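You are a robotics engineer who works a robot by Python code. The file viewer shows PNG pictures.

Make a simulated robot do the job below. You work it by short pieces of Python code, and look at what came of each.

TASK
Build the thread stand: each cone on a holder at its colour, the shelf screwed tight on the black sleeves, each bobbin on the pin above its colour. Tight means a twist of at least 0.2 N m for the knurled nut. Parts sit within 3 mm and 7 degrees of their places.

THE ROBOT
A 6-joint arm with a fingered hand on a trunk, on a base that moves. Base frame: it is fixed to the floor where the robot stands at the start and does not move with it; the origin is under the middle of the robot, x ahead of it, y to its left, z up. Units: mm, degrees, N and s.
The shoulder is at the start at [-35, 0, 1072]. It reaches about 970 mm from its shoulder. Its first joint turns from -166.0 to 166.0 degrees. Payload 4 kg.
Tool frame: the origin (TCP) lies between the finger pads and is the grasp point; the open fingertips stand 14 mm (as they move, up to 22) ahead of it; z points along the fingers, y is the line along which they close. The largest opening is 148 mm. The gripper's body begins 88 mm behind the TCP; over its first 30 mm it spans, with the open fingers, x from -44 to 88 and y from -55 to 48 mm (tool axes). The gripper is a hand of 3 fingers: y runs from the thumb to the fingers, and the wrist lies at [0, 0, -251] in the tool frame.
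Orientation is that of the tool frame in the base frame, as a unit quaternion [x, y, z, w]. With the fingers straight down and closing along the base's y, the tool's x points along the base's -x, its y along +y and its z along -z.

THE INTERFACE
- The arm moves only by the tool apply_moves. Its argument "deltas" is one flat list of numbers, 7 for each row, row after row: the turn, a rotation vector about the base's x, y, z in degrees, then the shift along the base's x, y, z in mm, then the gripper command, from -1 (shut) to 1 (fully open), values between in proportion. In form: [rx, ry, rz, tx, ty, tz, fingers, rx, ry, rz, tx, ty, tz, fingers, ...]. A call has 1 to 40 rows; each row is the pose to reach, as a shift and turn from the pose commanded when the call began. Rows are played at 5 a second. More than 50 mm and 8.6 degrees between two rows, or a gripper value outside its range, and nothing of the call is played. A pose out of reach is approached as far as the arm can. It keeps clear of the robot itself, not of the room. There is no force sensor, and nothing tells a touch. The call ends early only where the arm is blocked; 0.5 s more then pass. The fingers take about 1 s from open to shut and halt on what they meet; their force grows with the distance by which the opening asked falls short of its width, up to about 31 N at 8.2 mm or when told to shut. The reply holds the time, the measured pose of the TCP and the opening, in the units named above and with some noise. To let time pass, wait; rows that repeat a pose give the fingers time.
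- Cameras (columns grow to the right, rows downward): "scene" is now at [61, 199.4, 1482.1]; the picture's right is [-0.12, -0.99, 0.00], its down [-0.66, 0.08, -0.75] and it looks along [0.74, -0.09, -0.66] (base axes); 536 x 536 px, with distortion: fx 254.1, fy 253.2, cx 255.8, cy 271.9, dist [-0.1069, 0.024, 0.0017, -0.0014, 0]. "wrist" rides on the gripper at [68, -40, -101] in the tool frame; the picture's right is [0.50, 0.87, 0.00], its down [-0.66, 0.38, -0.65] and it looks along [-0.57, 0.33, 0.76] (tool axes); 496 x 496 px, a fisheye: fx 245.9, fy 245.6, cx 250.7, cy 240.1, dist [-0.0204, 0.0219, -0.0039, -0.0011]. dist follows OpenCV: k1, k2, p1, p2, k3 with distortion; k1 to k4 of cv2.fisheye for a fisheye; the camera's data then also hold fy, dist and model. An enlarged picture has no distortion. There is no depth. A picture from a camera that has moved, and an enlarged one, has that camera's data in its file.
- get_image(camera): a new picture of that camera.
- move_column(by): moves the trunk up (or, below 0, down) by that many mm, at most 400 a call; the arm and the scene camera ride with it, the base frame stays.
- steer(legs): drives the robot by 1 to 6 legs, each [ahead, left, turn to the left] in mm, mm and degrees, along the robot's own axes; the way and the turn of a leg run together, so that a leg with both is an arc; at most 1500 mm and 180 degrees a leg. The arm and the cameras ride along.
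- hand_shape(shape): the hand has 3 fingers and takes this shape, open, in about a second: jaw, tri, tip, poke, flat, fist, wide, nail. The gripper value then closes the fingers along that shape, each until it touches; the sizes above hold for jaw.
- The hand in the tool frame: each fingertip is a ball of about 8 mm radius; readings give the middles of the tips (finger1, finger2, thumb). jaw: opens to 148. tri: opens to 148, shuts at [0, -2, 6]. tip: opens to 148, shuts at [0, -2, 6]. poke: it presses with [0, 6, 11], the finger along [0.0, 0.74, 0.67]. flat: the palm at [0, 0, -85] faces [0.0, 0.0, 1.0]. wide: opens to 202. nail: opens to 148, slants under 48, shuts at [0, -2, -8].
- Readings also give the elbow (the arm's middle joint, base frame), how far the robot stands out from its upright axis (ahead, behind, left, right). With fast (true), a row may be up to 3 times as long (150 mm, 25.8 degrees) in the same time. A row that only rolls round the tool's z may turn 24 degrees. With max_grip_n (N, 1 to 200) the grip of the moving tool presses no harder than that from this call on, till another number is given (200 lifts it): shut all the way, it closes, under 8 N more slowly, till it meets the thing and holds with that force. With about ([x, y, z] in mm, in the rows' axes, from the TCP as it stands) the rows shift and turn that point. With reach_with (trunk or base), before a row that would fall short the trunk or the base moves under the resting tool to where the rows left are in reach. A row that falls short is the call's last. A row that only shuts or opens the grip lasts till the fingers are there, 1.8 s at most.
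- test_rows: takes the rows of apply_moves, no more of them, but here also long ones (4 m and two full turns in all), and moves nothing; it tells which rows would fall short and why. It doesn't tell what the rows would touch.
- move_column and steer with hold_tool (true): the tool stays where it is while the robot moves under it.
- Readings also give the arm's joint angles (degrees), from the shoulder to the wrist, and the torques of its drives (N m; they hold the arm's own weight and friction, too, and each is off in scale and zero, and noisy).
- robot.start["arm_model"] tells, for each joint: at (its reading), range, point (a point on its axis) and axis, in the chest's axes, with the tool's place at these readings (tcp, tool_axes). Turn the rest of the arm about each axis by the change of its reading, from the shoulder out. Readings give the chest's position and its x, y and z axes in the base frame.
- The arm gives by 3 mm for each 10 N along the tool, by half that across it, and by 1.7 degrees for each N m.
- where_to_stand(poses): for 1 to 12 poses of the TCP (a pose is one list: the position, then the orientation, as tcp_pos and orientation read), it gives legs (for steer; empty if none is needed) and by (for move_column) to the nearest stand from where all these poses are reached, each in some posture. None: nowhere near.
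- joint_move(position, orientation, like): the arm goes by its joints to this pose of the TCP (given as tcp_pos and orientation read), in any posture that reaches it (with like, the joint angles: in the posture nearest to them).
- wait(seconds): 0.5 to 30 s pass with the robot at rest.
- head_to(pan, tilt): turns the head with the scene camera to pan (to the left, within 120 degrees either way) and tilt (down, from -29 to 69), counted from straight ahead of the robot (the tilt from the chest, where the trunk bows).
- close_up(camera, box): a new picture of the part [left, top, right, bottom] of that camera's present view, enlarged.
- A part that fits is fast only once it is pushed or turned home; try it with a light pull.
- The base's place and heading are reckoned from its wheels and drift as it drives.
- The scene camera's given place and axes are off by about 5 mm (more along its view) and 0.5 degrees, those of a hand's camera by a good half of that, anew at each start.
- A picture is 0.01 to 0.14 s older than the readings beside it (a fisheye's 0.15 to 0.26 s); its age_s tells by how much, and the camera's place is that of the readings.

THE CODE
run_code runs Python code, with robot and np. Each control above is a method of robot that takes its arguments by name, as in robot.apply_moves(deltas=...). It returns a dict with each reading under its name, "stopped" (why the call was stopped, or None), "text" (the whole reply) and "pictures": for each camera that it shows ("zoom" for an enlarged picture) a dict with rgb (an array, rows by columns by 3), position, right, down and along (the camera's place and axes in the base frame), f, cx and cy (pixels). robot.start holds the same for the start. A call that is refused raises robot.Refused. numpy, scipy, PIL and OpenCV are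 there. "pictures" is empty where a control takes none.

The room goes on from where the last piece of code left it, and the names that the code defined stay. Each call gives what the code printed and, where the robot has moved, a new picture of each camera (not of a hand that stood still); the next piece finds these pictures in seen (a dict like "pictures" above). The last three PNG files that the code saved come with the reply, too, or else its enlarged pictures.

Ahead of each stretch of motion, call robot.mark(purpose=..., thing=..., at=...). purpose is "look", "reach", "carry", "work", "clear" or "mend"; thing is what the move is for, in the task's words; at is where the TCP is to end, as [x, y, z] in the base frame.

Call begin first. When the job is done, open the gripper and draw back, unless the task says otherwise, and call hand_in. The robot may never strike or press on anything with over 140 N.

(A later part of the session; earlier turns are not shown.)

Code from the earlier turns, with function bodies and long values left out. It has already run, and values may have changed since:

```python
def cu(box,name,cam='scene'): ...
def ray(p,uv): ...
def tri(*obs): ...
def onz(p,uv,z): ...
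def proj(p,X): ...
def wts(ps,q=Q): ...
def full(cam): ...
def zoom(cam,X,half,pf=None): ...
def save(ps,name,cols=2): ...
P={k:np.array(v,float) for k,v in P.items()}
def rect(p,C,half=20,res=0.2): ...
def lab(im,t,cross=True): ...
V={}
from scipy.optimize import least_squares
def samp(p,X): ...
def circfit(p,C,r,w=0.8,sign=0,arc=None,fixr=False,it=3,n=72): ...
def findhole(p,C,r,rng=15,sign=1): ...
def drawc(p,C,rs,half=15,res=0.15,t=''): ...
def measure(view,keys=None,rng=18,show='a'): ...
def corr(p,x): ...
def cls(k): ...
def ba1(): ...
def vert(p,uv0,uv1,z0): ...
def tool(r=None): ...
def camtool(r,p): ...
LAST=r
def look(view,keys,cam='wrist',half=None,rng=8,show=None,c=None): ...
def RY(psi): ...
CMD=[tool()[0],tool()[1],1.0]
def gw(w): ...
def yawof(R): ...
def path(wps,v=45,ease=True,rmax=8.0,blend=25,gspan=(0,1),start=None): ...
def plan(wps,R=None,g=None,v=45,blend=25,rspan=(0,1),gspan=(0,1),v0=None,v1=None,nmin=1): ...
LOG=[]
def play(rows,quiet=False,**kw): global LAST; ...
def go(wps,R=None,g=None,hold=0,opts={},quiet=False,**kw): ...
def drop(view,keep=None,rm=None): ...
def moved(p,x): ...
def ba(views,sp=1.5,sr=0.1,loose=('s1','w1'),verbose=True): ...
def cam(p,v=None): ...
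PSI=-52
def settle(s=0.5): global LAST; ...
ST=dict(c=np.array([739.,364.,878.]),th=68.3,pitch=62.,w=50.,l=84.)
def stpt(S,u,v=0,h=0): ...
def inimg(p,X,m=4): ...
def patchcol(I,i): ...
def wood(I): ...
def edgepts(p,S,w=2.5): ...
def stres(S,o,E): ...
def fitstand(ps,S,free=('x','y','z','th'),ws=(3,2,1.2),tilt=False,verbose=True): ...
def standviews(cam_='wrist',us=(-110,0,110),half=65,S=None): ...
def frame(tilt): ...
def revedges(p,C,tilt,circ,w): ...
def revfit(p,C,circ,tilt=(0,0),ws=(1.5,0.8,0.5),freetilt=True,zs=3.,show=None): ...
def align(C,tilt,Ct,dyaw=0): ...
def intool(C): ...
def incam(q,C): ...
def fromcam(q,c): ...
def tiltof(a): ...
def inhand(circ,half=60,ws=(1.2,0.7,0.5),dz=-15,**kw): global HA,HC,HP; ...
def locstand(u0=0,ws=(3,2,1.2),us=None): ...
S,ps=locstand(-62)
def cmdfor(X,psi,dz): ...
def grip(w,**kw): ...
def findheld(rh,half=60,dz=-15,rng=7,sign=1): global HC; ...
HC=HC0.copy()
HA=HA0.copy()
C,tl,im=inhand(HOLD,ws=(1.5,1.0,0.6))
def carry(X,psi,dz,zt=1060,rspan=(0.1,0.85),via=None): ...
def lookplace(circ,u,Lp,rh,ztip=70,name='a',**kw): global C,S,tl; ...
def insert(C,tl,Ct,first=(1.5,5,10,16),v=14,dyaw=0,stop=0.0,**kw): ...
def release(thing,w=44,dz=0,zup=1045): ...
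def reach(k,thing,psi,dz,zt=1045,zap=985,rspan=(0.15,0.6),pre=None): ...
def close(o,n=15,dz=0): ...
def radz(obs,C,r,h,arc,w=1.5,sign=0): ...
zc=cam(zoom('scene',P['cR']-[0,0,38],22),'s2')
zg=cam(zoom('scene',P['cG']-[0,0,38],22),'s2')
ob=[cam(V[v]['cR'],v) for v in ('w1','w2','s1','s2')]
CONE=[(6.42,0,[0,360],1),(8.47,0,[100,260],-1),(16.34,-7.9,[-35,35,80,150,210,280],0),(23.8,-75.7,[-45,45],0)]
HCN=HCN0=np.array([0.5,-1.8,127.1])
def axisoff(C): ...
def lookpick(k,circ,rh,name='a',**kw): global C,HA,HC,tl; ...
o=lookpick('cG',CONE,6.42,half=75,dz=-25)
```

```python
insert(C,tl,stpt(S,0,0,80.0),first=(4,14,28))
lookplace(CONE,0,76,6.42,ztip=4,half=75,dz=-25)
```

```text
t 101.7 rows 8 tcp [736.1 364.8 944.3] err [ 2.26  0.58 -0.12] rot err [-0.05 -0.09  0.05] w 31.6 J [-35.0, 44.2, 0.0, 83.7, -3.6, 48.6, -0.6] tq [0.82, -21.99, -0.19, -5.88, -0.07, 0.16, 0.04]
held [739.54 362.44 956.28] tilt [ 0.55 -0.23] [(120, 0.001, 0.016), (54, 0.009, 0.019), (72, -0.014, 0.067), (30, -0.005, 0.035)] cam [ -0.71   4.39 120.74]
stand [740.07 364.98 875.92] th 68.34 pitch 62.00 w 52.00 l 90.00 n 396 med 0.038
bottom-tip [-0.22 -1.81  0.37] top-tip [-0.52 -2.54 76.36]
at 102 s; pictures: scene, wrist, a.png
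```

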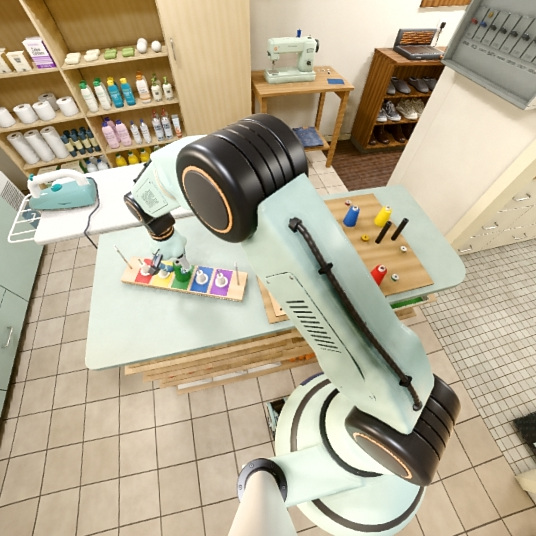

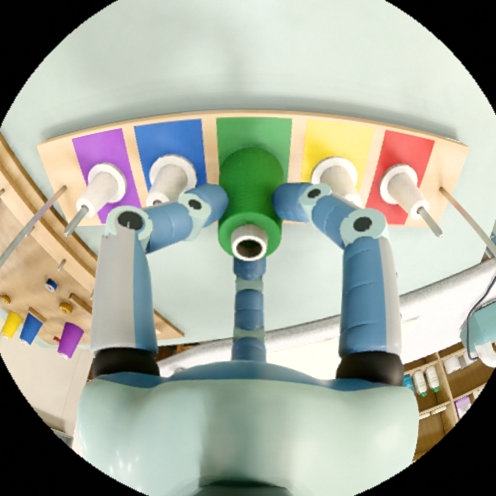

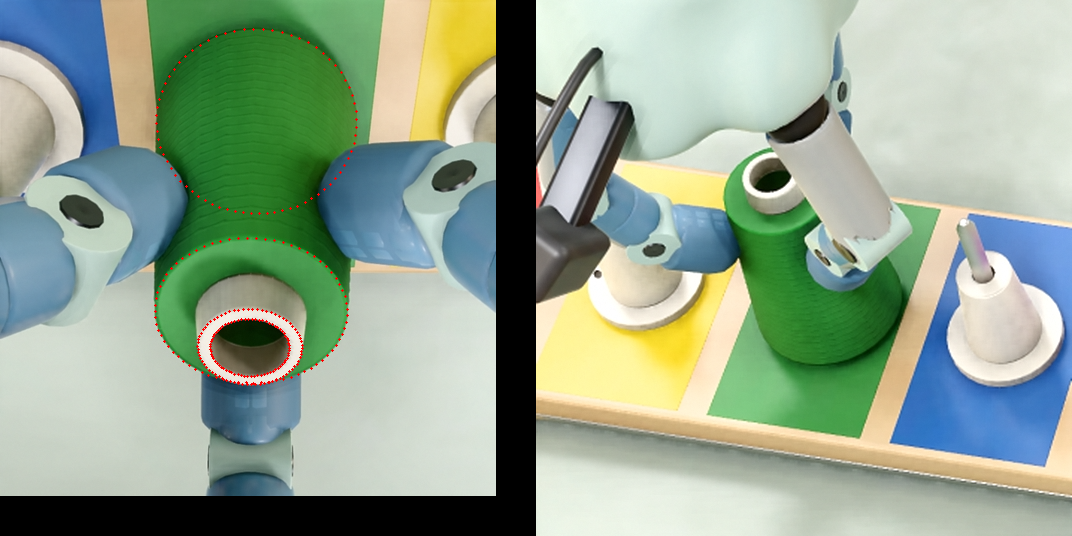

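```python
for i in range(3):
    settle(1.0);ps=standviews(us=(-62,0,62),half=60);S=fitstand([cam(p) for p in ps],S,ws=(1.5,1.2),verbose=False);q=cam(ps[0])
    print(LAST['time'],S['c']-q['position'],q['position'],LAST['tcp_pos'],LAST['chest position'],LAST['joint angles'])
for r,c,R in LOG[-12:]: print(r['time'],r['chest position'],r['robot x, y, heading'],r['chest axes'][0],np.array(r['tcp_pos'])-c)
```

```text
103.2 [  77.65  -29.4  -167.72] [ 662.4   394.29 1043.61] [736.1, 364.7, 944.3] [222.9, 26.3, 1169.1] [-34.9, 44.2, 0.0, 83.7, -3.6, 48.5, -0.6]
104.2 [  77.64  -29.25 -167.71] [ 662.4   394.29 1043.51] [736.1, 364.7, 944.3] [222.9, 26.3, 1169.1] [-34.9, 44.2, 0.0, 83.8, -3.6, 48.5, -0.6]
105.2 [  77.64  -29.26 -167.7 ] [ 662.4   394.29 1043.51] [736.1, 364.7, 944.3] [222.9, 26.3, 1169.1] [-34.9, 44.2, 0.0, 83.8, -3.6, 48.5, -0.6]
73.6 [222.8, 26.2, 1169.1] [257.8, 25.7, 0.7] [0.9976, 0.0044, -0.0698] [ 3.52 -0.95 -2.14]
75.2 [222.8, 26.2, 1169.1] [257.8, 25.7, 0.7] [0.9975, 0.0044, -0.0699] [ 3.42 -1.05 -2.34]
78.8 [223.0, 26.2, 1169.1] [257.8, 25.7, 0.7] [0.9975, 0.0044, -0.0701] [0.88 1.84 0.84]
81.5 [222.8, 26.2, 1169.1] [257.8, 25.7, 0.7] [0.9975, 0.0044, -0.0699] [2.09 2.43 0.24]
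85.2 [222.8, 26.2, 1169.1] [257.8, 25.7, 0.7] [0.9975, 0.0044, -0.0698] [ 1.79 -0.14 -1.6 ]
88.1 [222.8, 26.2, 1169.1] [257.8, 25.6, 0.7] [0.9975, 0.0044, -0.0699] [ 2.76  0.48 -1.87]
89.0 [222.9, 26.2, 1169.1] [257.8, 25.7, 0.7] [0.9975, 0.0044, -0.0699] [ 2.26  1.78 -0.77]
90.2 [222.8, 26.2, 1169.1] [257.8, 25.7, 0.7] [0.9975, 0.0044, -0.0699] [ 2.36  1.68 -0.57]
94.0 [222.9, 26.3, 1169.1] [257.8, 25.7, 0.7] [0.9975, 0.0044, -0.0699] [ 1.83  0.41 -1.52]
96.2 [222.9, 26.2, 1169.1] [257.8, 25.7, 0.7] [0.9975, 0.0044, -0.07] [ 1.43  0.21 -1.72]
99.3 [222.8, 26.2, 1169.1] [257.8, 25.6, 0.7] [0.9975, 0.0044, -0.0698] [ 1.54 -0.09 -1.3 ]
101.7 [222.8, 26.3, 1169.1] [257.8, 25.7, 0.7] [0.9975, 0.0045, -0.0699] [ 2.26  0.58 -0.12]
at 105 s; pictures: scene, wrist, 486_zoom.png, 487_zoom.png, 488_zoom.png
```

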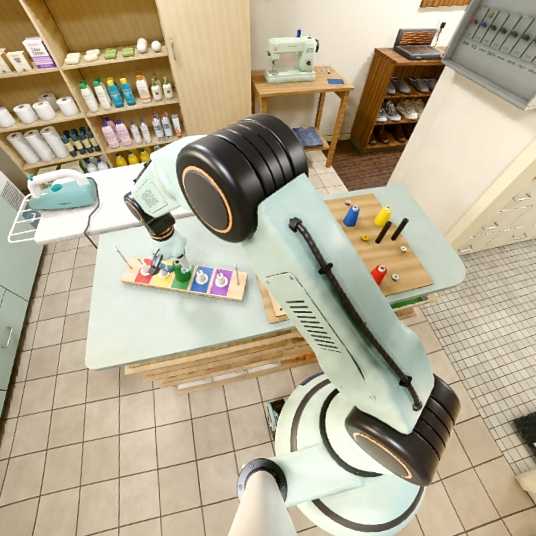

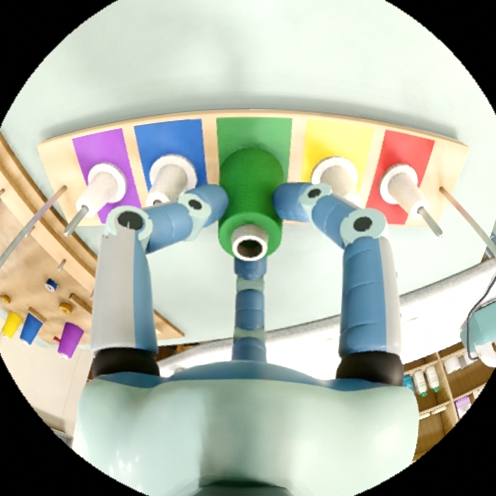

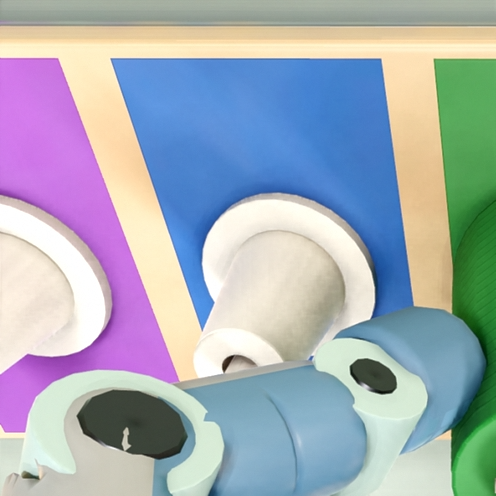

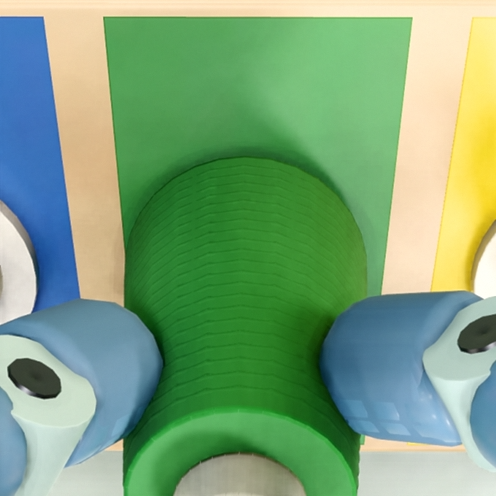

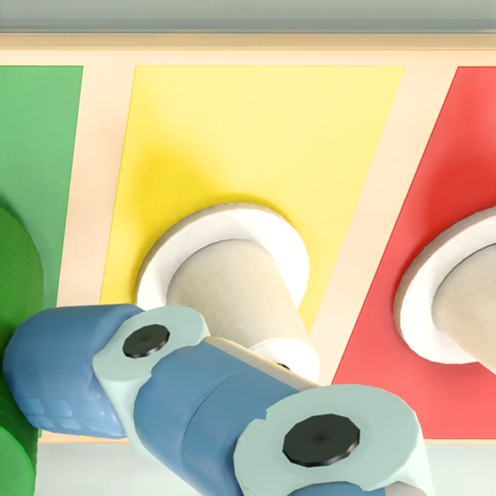

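```python
ERR=[]
CAMT=np.array([68,-40,-101.])
def logerr(S,q,tag=''):
    # true camera place in the map, less the place that the commanded pose predicts
    e=(q['position']-(S['c']-ST['c']))-(CMD[0]+CMD[1].apply(CAMT))
    t,R=tool();ERR.append((LAST['time'],CMD[0].copy(),yawof(CMD[1]),e,t-CMD[0],q['position']-(CMD[0]+CMD[1].apply(CAMT))))
    print('hand error',e,'tcp read',t-CMD[0],'cam read',ERR[-1][5]);return e
logerr(S,q)
def lookplace(circ,u,Lp,rh,ztip=70,name='a',**kw):
    global C,tl,S,EH
    findheld(rh);C,tl,im=inhand(circ,ws=(1.5,1.0,0.6),**kw);S,ps=locstand(u);EH=logerr(S,cam(ps[0]))
    B=C-Lp*frame(tl)[:,2];print('bottom-tip',B-stpt(S,u,0,ztip),'top-tip',C-stpt(S,u,0,ztip))
    save([im,zoom('scene',C-[0,0,Lp*0.7],28)],name)
play([[0,0,0,0.4,1.8,-0.8,CMD[2]]]);settle()
lookplace(CONE,0,76,6.42,ztip=4,half=75,dz=-25)
```

```text
hand error [ 2.56 -0.2  -0.82] tcp read [ 2.26  0.48 -0.12] cam read [ 2.61  1.03 -1.4 ]
t 105.8 rows 1 tcp [736.7 365.5 944. ] err [ 2.46 -0.52  0.38] rot err [-0.1  -0.19  0.05] w 31.7 J [-35.1, 44.4, 0.0, 83.4, -3.7, 48.7, -0.5] tq [-0.5, -19.96, -0.1, -6.24, 0.07, -0.03, 0.09]
held [739.79 364.39 955.73] tilt [-0.03 -0.21] [(120, -0.003, 0.017), (54, 0.011, 0.015), (72, -0.016, 0.083), (30, 0.006, 0.037)] cam [ -0.47   4.49 120.72]
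stand [739.98 365.56 875.69] th 68.26 pitch 62.00 w 52.00 l 90.00 n 395 med 0.035
hand error [ 2.23 -0.73 -0.49] tcp read [ 2.46 -0.32  0.38] cam read [ 2.21  1.03 -1.2 ]
bottom-tip [ 0.08 -1.21  0.05] top-tip [-0.19 -1.17 76.05]
at 107 s; pictures: scene, wrist, a.png
```

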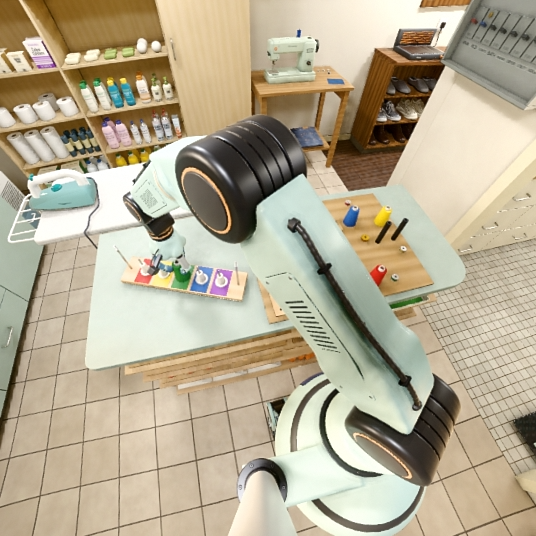

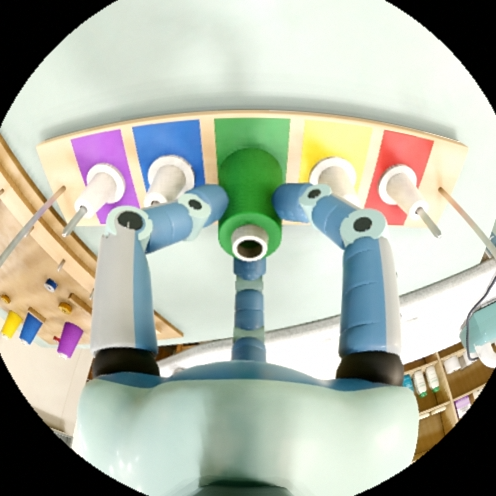

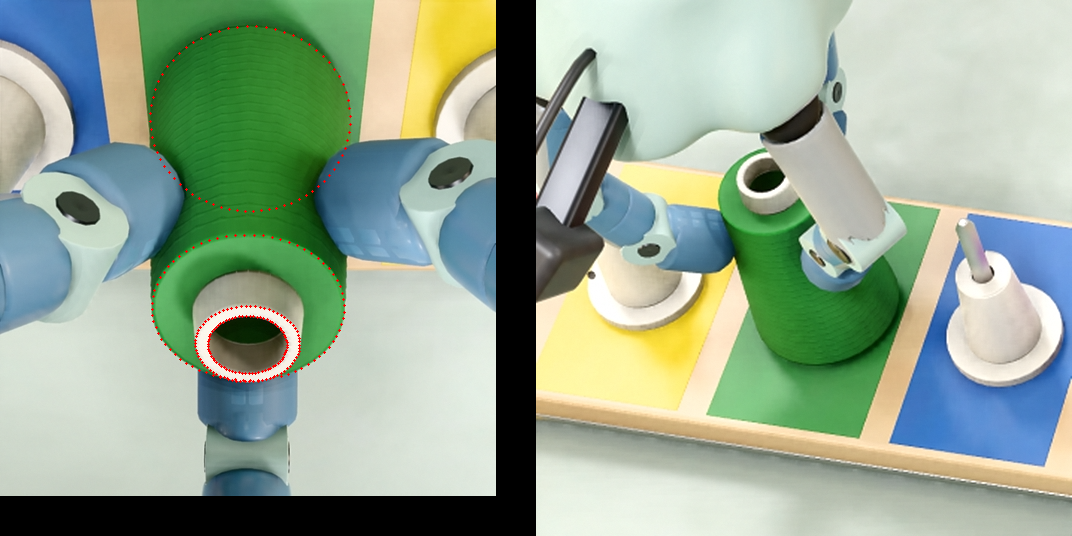

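```python
release("green cone",w=56)
reach('cP',"purple cone",PSI,-13,zt=1015,zap=990)
o=lookpick('cP',CONE,6.42,half=75,dz=-25)
Sx=fitstand([cam(p,'s2') for p in standviews('scene',half=40)],ST)
z=cam(zoom('scene',stpt(ST,0,0,40),24),'s2');Cc,tc,info,im=revfit(z,stpt(Sx,0,0,80),CONE);print(Cc-Sx['c'],tc,info);save([im],'b')
```

```text
t 111.7 rows 17 tcp [ 901.6 -116.3  928.5] err [ 1.19 -0.6  -0.82] rot err [-0.16  0.2   0.15] w 56.4 J [12.8, 56.9, 0.0, 58.9, 0.9, 60.4, -51.1] tq [1.29, -24.91, -0.2, -6.89, -0.02, -0.02, 0.02]
held [ 906.85 -117.55  940.75] tilt [0.01 0.12] [(120, -0.008, 0.019), (54, 0.021, 0.021), (72, -0.015, 0.05), (30, -0.009, 0.028)] cam [  1.55   5.09 122.06]
offset from axis [ 2.18  0.3  -0.  ] top above TCP 12.814492199234659
stand [740.82 363.75 875.62] th 68.28 pitch 62.00 w 52.00 l 90.00 n 629 med 0.060
[ 0.1  -1.15 79.61] [-0.08 -0.09] [(120, -0.057, 0.08), (54, 0.056, 0.059), (72, -0.008, 0.133), (30, 0.008, 0.099)]
at 112 s; pictures: scene, wrist, a.png, b.png
```

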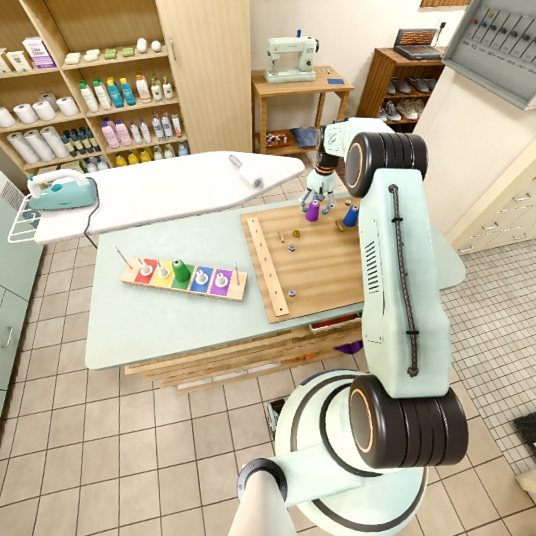

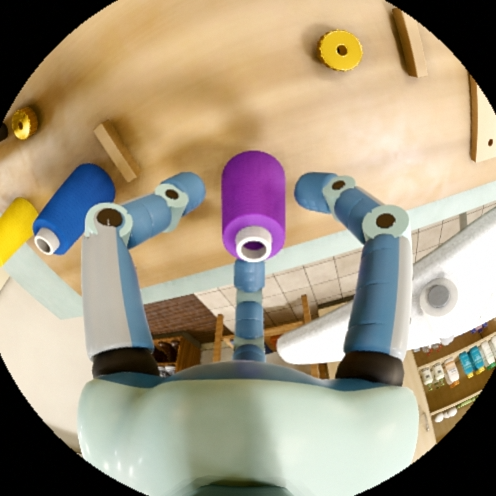

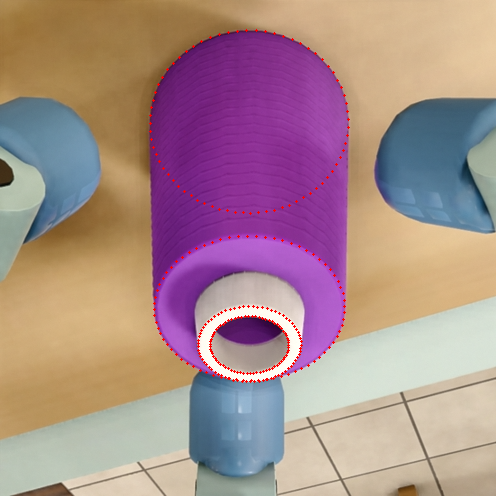

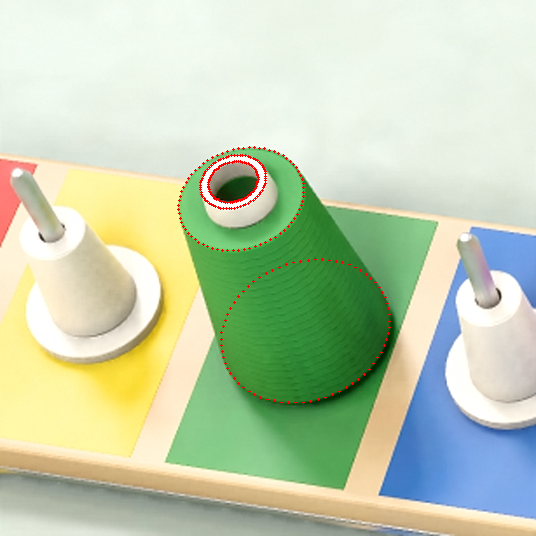

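```python
close(o*0.8,n=18)
robot.mark(purpose="carry",thing="purple cone",at=cmdfor(stpt(ST,-124,0,80),PSI,-13).tolist())
carry(stpt(ST,-124,0,70+10+76),PSI,-13,zt=1042,via=(765,225,1042))
lookplace(CONE,-124,76,6.42,half=75,dz=-25)
```

```text
t 113.9 rows 2 tcp [ 902.  -116.7  928.1] err [-0.16 -1.25 -1.22] rot err [-0.26 -0.    0.15] w 31.8 J [12.8, 57.1, 0.0, 58.6, 0.9, 60.4, -51.1] tq [1.1, -24.63, -0.16, -7.4, 0.02, -0.01, 0.05]
[[20.7, 12.4, 5.3], [-20.3, 12.6, 4.8], [-0.2, -20.1, 6.0]]
t 117.3 rows 15 tcp [ 691.1  249.8 1017.4] err [ 1.89  0.37 -2.  ] rot err [-0.21  0.1   0.15] w 31.6 J [-27.1, 25.1, 0.0, 104.5, -2.7, 47.0, -9.0] tq [0.73, -17.28, -0.23, -6.7, 0.14, 0.1, 0.02]
held [ 696.45  248.61 1032.94] tilt [-0.97  0.99] [(120, -0.003, 0.015), (54, 0.01, 0.015), (72, -0.004, 0.058), (30, 0.002, 0.03)] cam [  3.01   5.03 121.16]
stand [739.5  362.58 876.95] th 68.35 pitch 62.00 w 52.00 l 90.00 n 372 med 0.034
hand error [2.87 0.01 0.16] tcp read [ 1.89  0.07 -1.7 ] cam read [ 2.38 -1.21  0.71]
bottom-tip [ 1.37 -0.01 10.01] top-tip [ 2.69  1.28 85.99]
at 118 s; pictures: scene, wrist, a.png
```

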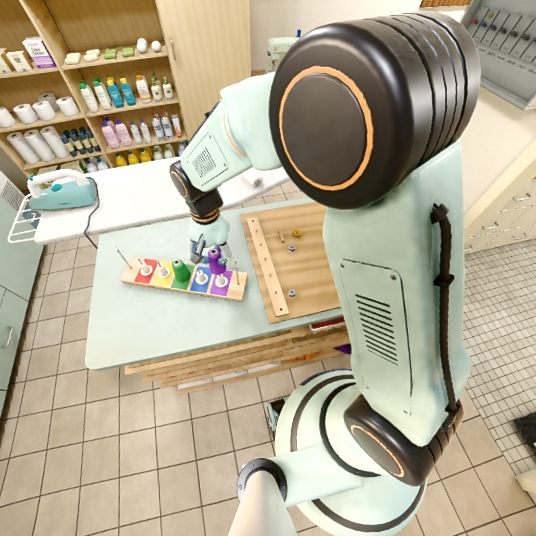

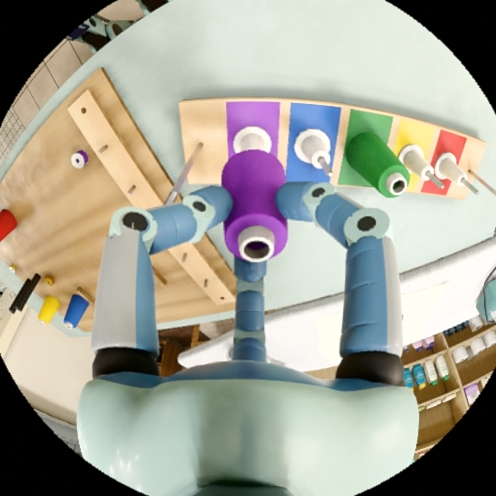

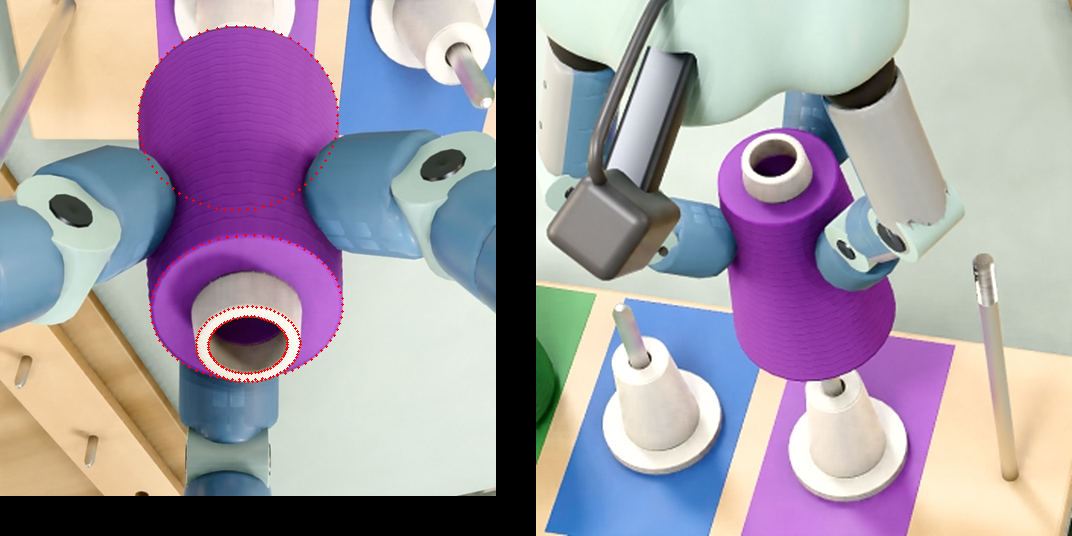

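```python
insert(C,tl,stpt(S,-124,0,79.6)+[0.3,0,0],first=(4,14,28))
lookplace(CONE,-124,76,6.42,ztip=4,half=75,dz=-25)
```

```text
t 119.8 rows 8 tcp [687.5 248.8 944. ] err [0.41 0.38 1.06] rot err [-0.04  0.03  0.3 ] w 31.6 J [-26.8, 31.7, 0.0, 108.6, -2.4, 34.8, -9.3] tq [0.3, -18.19, -0.04, -5.42, 0.04, -0.1, 0.06]
held [692.52 248.97 958.37] tilt [ 0.14 -0.23] [(120, -0.002, 0.019), (54, 0.014, 0.018), (72, -0.011, 0.079), (30, -0.003, 0.023)] cam [  3.18   5.14 121.53]
stand [739.63 363.44 877.75] th 68.24 pitch 62.00 w 52.00 l 90.00 n 246 med 0.025
hand error [0.61 0.57 1.25] tcp read [0.41 0.38 1.26] cam read [0.24 0.21 2.59]
bottom-tip [-0.85  0.88  0.62] top-tip [-1.15  0.69 76.62]
at 120 s; pictures: scene, wrist, a.png
```

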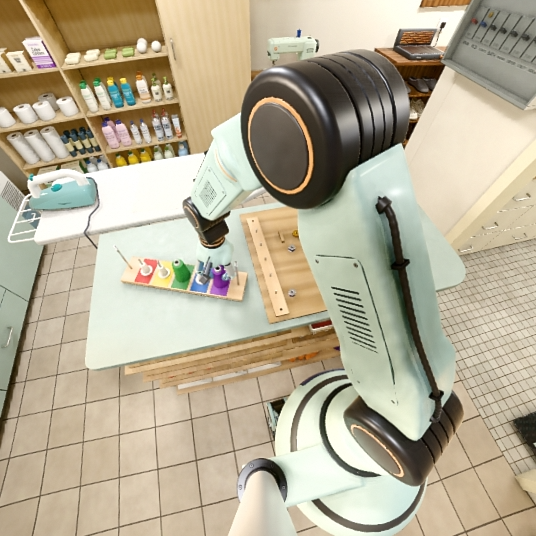

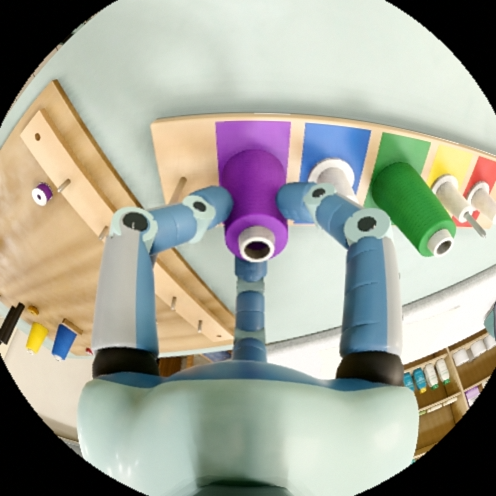

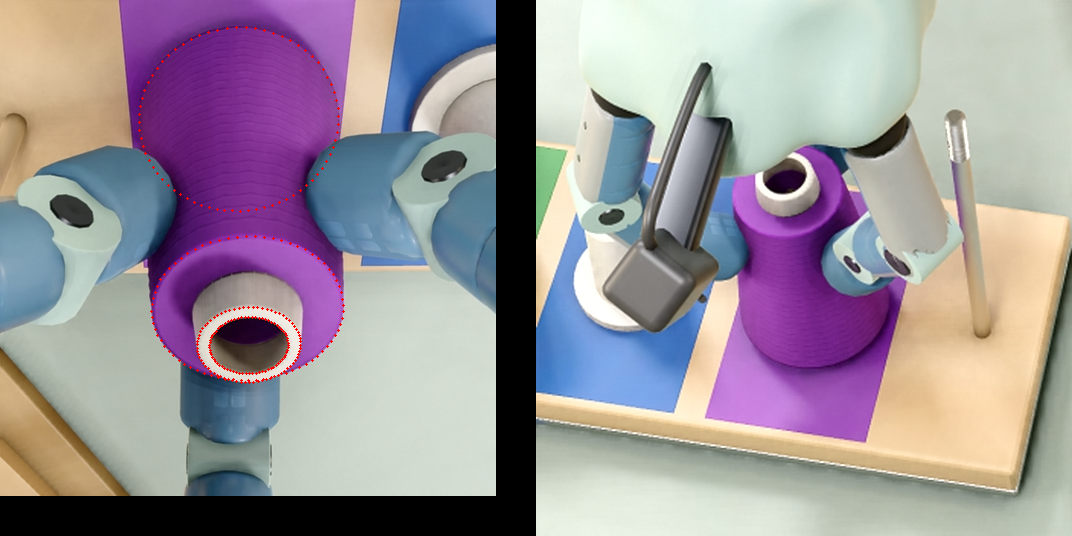

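```python
release("purple cone",w=56)
reach('cB',"blue cone",PSI,-13,zt=1040,zap=995)
o=lookpick('cB',CONE,6.42,half=75,dz=-25)
def checkcone(u,name='b'):
    z=cam(zoom('scene',stpt(ST,u,0,40),24),'s2');Cc,tc,info,im=revfit(z,stpt(Sx,u,0,80),CONE);print('cone',u,Cc-stpt(Sx,u),tc,info);save([im],name)
checkcone(-124)
```

```text
t 125.5 rows 18 tcp [ 848.3 -247.1  927.8] err [ 0.14 -1.14 -1.52] rot err [ 0.   -0.    0.05] w 57.8 J [25.1, 55.8, 0.0, 62.0, 2.0, 58.5, -63.8] tq [1.11, -24.1, -0.11, -7.1, -0.06, 0.04, 0.1]
held [ 853.56 -249.21  940.86] tilt [-0.08  0.07] [(120, -0.003, 0.022), (54, 0.019, 0.02), (72, -0.028, 0.056), (30, -0.002, 0.029)] cam [  0.62   5.54 121.  ]
offset from axis [ 1.48 -0.39  0.  ] top above TCP 13.917406356875176
cone -124 [-0.49  0.96 79.47] [-0.08 -0.13] [(120, -0.059, 0.071), (54, 0.057, 0.06), (72, 0.013, 0.148), (30, -0.002, 0.075)]
at 126 s; pictures: scene, wrist, a.png, b.png
```

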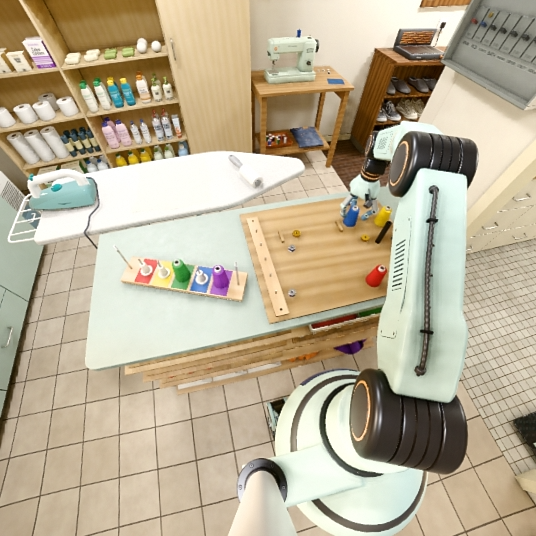

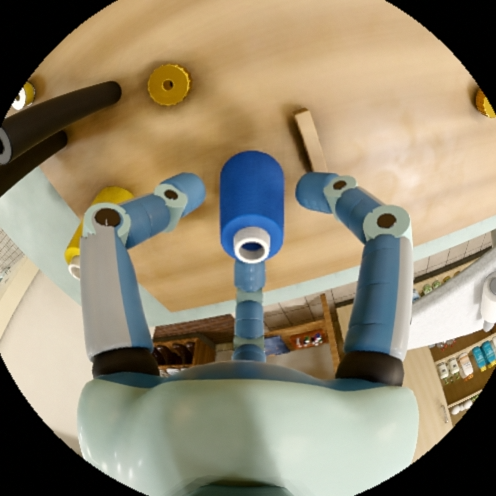

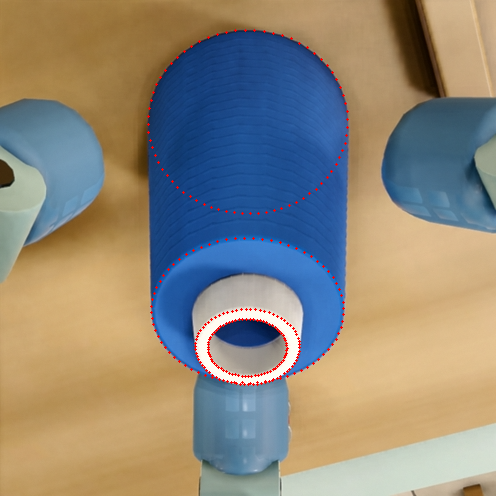

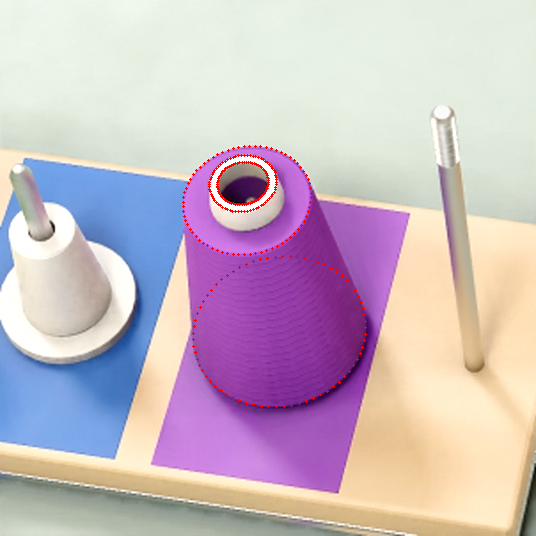

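```python
close(o*0.8,n=18)
robot.mark(purpose="carry",thing="blue cone",at=cmdfor(stpt(ST,-62,0,80),PSI,-13).tolist())
carry(stpt(ST,-62,0,70+12+76),PSI,-13,zt=1045,via=(765,255,1045))
lookplace(CONE,-62,76,6.42,half=75,dz=-25)
```

```text
t 128.0 rows 1 tcp [ 848.5 -247.1  927.9] err [ 0.34 -1.14 -1.42] rot err [ 0.   -0.    0.05] w 34.8 J [25.0, 55.8, 0.0, 62.1, 2.0, 58.5, -63.8] tq [1.62, -24.55, 0.17, -7.1, 0.02, 0.01, 0.05]
[[19.6, 11.7, 4.3], [-19.0, 9.9, 4.8], [0.8, -23.2, 5.4]]
t 132.0 rows 18 tcp [ 714.3  307.6 1020.1] err [ 2.21  0.54 -1.3 ] rot err [0.   0.   0.05] w 34.5 J [-31.6, 31.2, 0.0, 93.6, -2.7, 51.8, -4.5] tq [0.49, -19.61, -0.24, -6.59, 0.13, -0.05, 0.03]
held [ 715.58  307.51 1035.13] tilt [-0.    0.46] [(120, -0.002, 0.017), (54, 0.013, 0.015), (72, -0.017, 0.059), (30, -0.004, 0.027)] cam [ -0.52   3.49 118.77]
stand [739.89 364.81 877.22] th 68.30 pitch 62.00 w 52.00 l 90.00 n 451 med 0.029
hand error [ 2.51  1.36 -0.8 ] tcp read [ 2.11  0.34 -1.2 ] cam read [2.4  2.37 0.01]
bottom-tip [-2.    0.31 11.92] top-tip [-1.39  0.31 87.92]
at 133 s; pictures: scene, wrist, a.png
```

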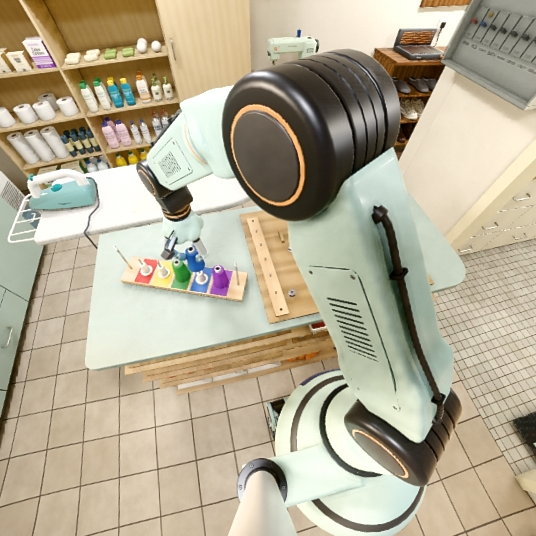

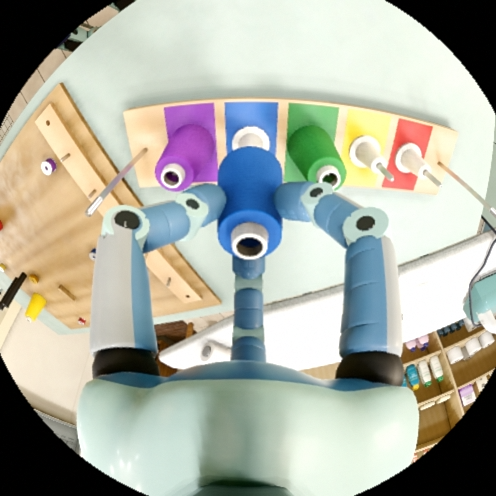

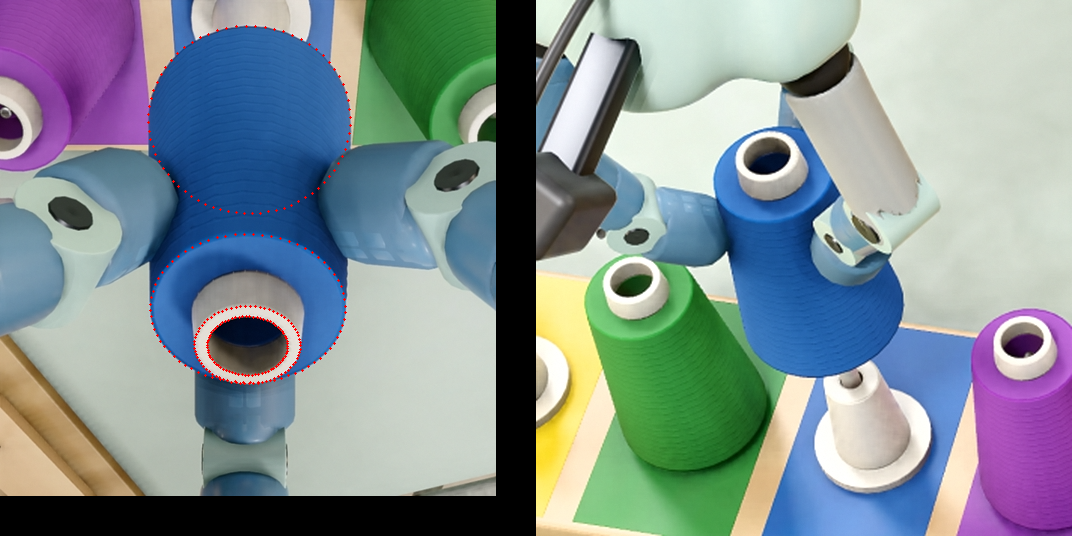

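```python
def emean(): return np.mean([e[3] for e in ERR],0)
print(emean())
insert(C,tl,stpt(S,-62,0,79.6)+0.8*(EH-emean()),first=(4,14,28))
lookplace(CONE,-62,76,6.42,ztip=4,half=75,dz=-25)
```

```text
[ 2.16  0.2  -0.14]
t 134.5 rows 8 tcp [715.3 307.9 941.8] err [ 1.42  0.22 -0.74] rot err [-0.15 -0.1   0.05] w 34.6 J [-31.3, 38.4, 0.0, 95.7, -3.6, 42.2, -3.8] tq [-0.22, -19.52, -0.08, -5.19, 0.12, -0.01, 0.09]
held [715.89 306.63 956.24] tilt [-0.08 -0.03] [(120, 0.003, 0.018), (54, 0.013, 0.016), (72, -0.021, 0.087), (30, -0.008, 0.03)] cam [ -0.35   3.71 119.03]
stand [737.99 363.98 876.28] th 68.28 pitch 62.00 w 52.00 l 90.00 n 279 med 0.024
hand error [2.63 0.78 0.09] tcp read [ 1.22  0.22 -0.74] cam read [ 0.62  0.95 -0.04]
bottom-tip [ 0.89  0.14 -0.04] top-tip [ 0.84  0.25 75.96]
at 135 s; pictures: scene, wrist, a.png
```

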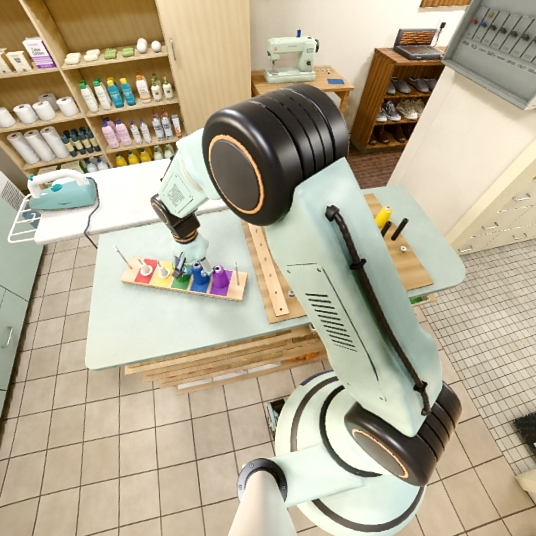

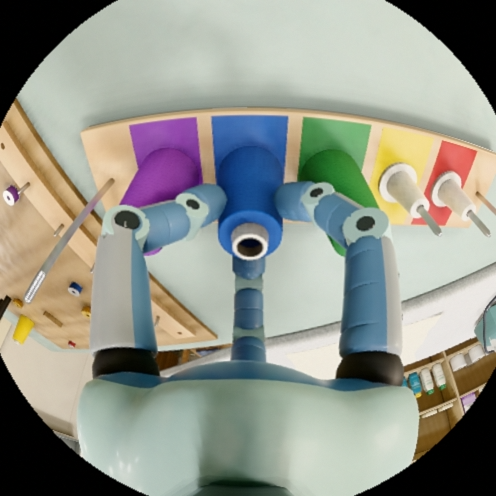

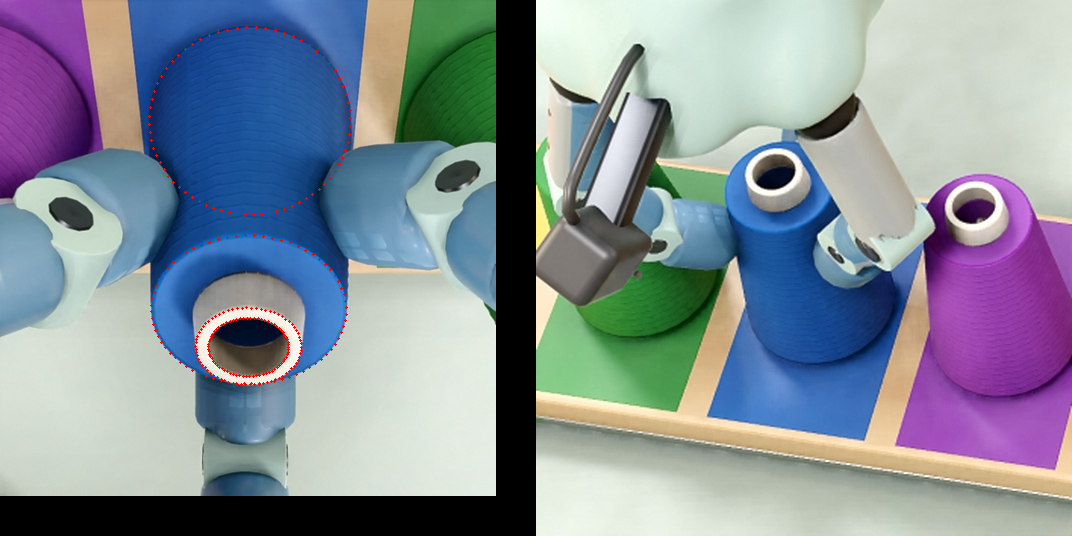

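```python
release("blue cone",w=55)
reach('cY',"yellow cone",PSI,-13,zt=1040,zap=1000)
o=lookpick('cY',CONE,6.42,half=75,dz=-25)
checkcone(-62)
```

```text
t 141.6 rows 22 tcp [ 826.  -366.2  928. ] err [ 0.03 -2.37 -1.32] rot err [ 0.1  -0.05  0.15] w 55.0 J [34.9, 64.4, 0.0, 44.7, 2.7, 67.7, -73.7] tq [1.67, -26.17, -0.11, -7.25, 0.01, -0.1, 0.05]
held [ 831.58 -366.33  941.05] tilt [ 0.03 -0.18] [(120, -0.019, 0.022), (54, 0.013, 0.016), (72, 0.028, 0.056), (30, 0.001, 0.048)] cam [  1.32   5.37 122.7 ]
offset from axis [ 2.66 -0.15  0.01] top above TCP 12.519390078920612
cone -62 [ 1.72  0.41 78.7 ] [-0.02 -0.15] [(120, -0.042, 0.064), (54, 0.051, 0.056), (72, -0.01, 0.14), (30, 0.001, 0.048)]
at 142 s; pictures: scene, wrist, a.png, b.png
```

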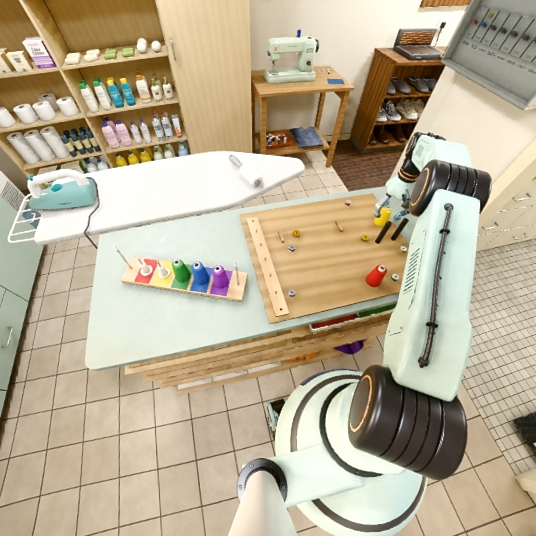

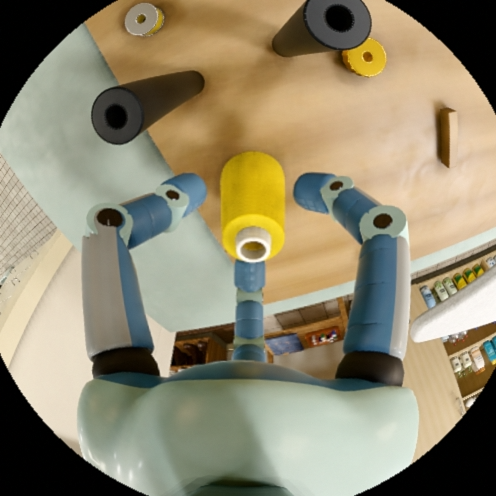

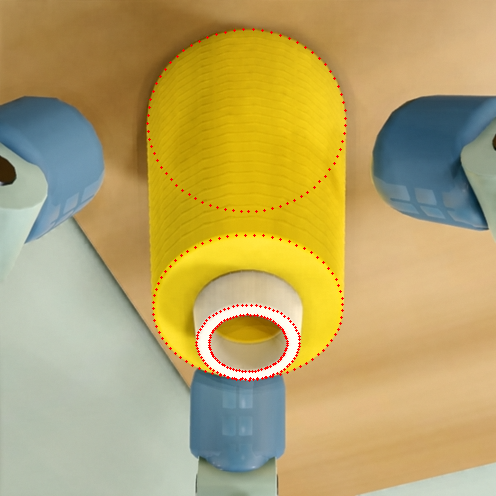

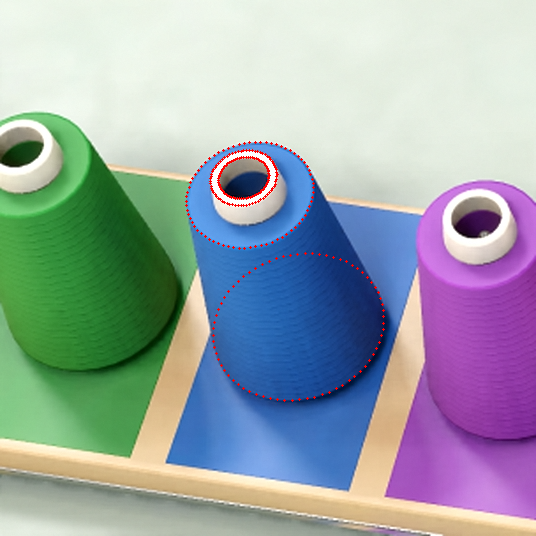

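```python
close(o*0.7,n=18)
robot.mark(purpose="carry",thing="yellow cone",at=cmdfor(stpt(ST,62,0,80),PSI,-13).tolist())
carry(stpt(ST,62,0,70+12+76),PSI,-13,zt=1043)
lookplace(CONE,62,76,6.42,half=75,dz=-25)
```

```text
t 143.8 rows 2 tcp [ 828.8 -365.3  928.5] err [ 0.97 -1.36 -0.82] rot err [ 0.1  -0.05  0.15] w 31.7 J [34.7, 64.7, 0.0, 44.0, 2.7, 68.1, -73.5] tq [1.6, -25.54, -0.02, -7.91, -0.01, -0.04, 0.06]
[[19.1, 10.3, 4.4], [-21.2, 11.0, 4.9], [0.7, -22.3, 5.5]]
t 148.8 rows 23 tcp [ 759.   423.1 1020. ] err [ 1.16  0.79 -1.4 ] rot err [-0.   -0.    0.15] w 32.1 J [-38.3, 46.7, 0.0, 64.5, -2.7, 65.6, 1.6] tq [0.18, -23.73, -0.04, -7.2, 0.14, -0.08, 0.01]
held [ 762.71  421.28 1035.13] tilt [0.07 0.28] [(120, -0.008, 0.014), (54, 0.026, 0.027), (72, -0.001, 0.092), (30, 0.001, 0.026)] cam [ -0.65   4.62 121.8 ]
stand [739.39 364.46 877.4 ] th 68.33 pitch 62.00 w 52.00 l 90.00 n 430 med 0.034
hand error [1.76 1.16 0.62] tcp read [ 1.26  0.69 -0.9 ] cam read [1.16 1.81 1.62]
bottom-tip [ 0.05 -0.7  11.74] top-tip [ 0.42 -0.79 87.74]
at 149 s; pictures: scene, wrist, a.png
```

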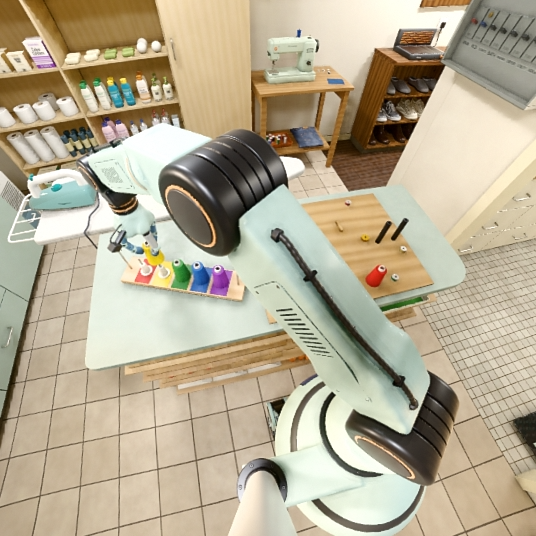

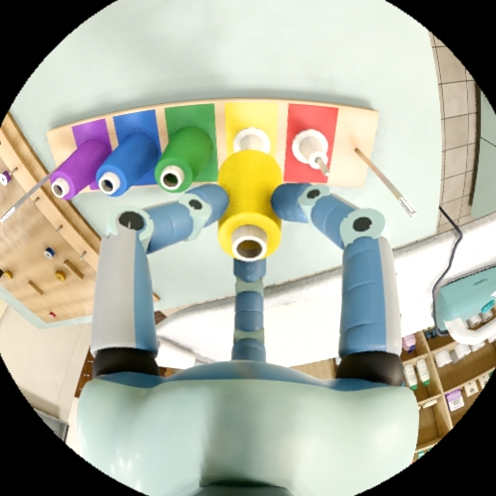

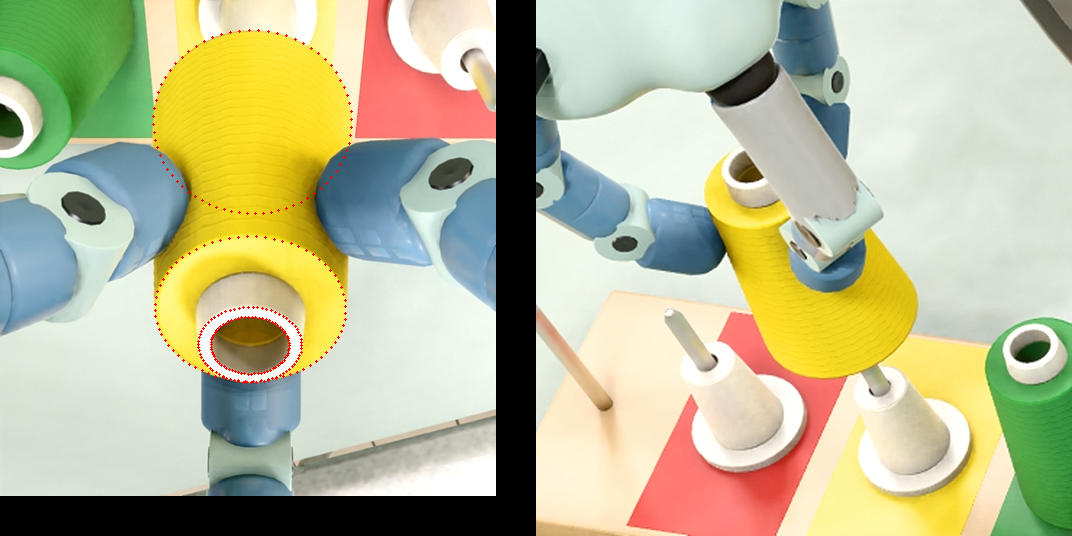

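```python
insert(C,tl,stpt(S,62,0,79.6)+0.7*(EH-emean()),first=(4,14,28))
lookplace(CONE,62,76,6.42,ztip=4,half=75,dz=-25)
```

```text
t 151.4 rows 8 tcp [758.8 423.5 943.2] err [ 1.6  -0.1  -0.48] rot err [0.12 0.13 0.15] w 32.2 J [-38.0, 52.3, 0.0, 67.2, -2.9, 57.2, 1.7] tq [-0.03, -22.55, 0.1, -6.07, 0.02, -0.07, 0.07]
held [763.7  421.78 957.04] tilt [-0.05 -0.11] [(120, -0.009, 0.015), (54, 0.032, 0.032), (72, -0.008, 0.077), (30, 0.001, 0.038)] cam [ -0.44   4.91 121.73]
stand [740.29 364.75 877.01] th 68.35 pitch 62.00 w 52.00 l 90.00 n 255 med 0.023
hand error [ 2.5  -0.34  0.63] tcp read [ 1.4  -0.1  -0.58] cam read [2.79 0.6  1.24]
bottom-tip [ 0.69 -0.67  0.03] top-tip [ 0.54 -0.6  76.03]
at 152 s; pictures: scene, wrist, a.png
```

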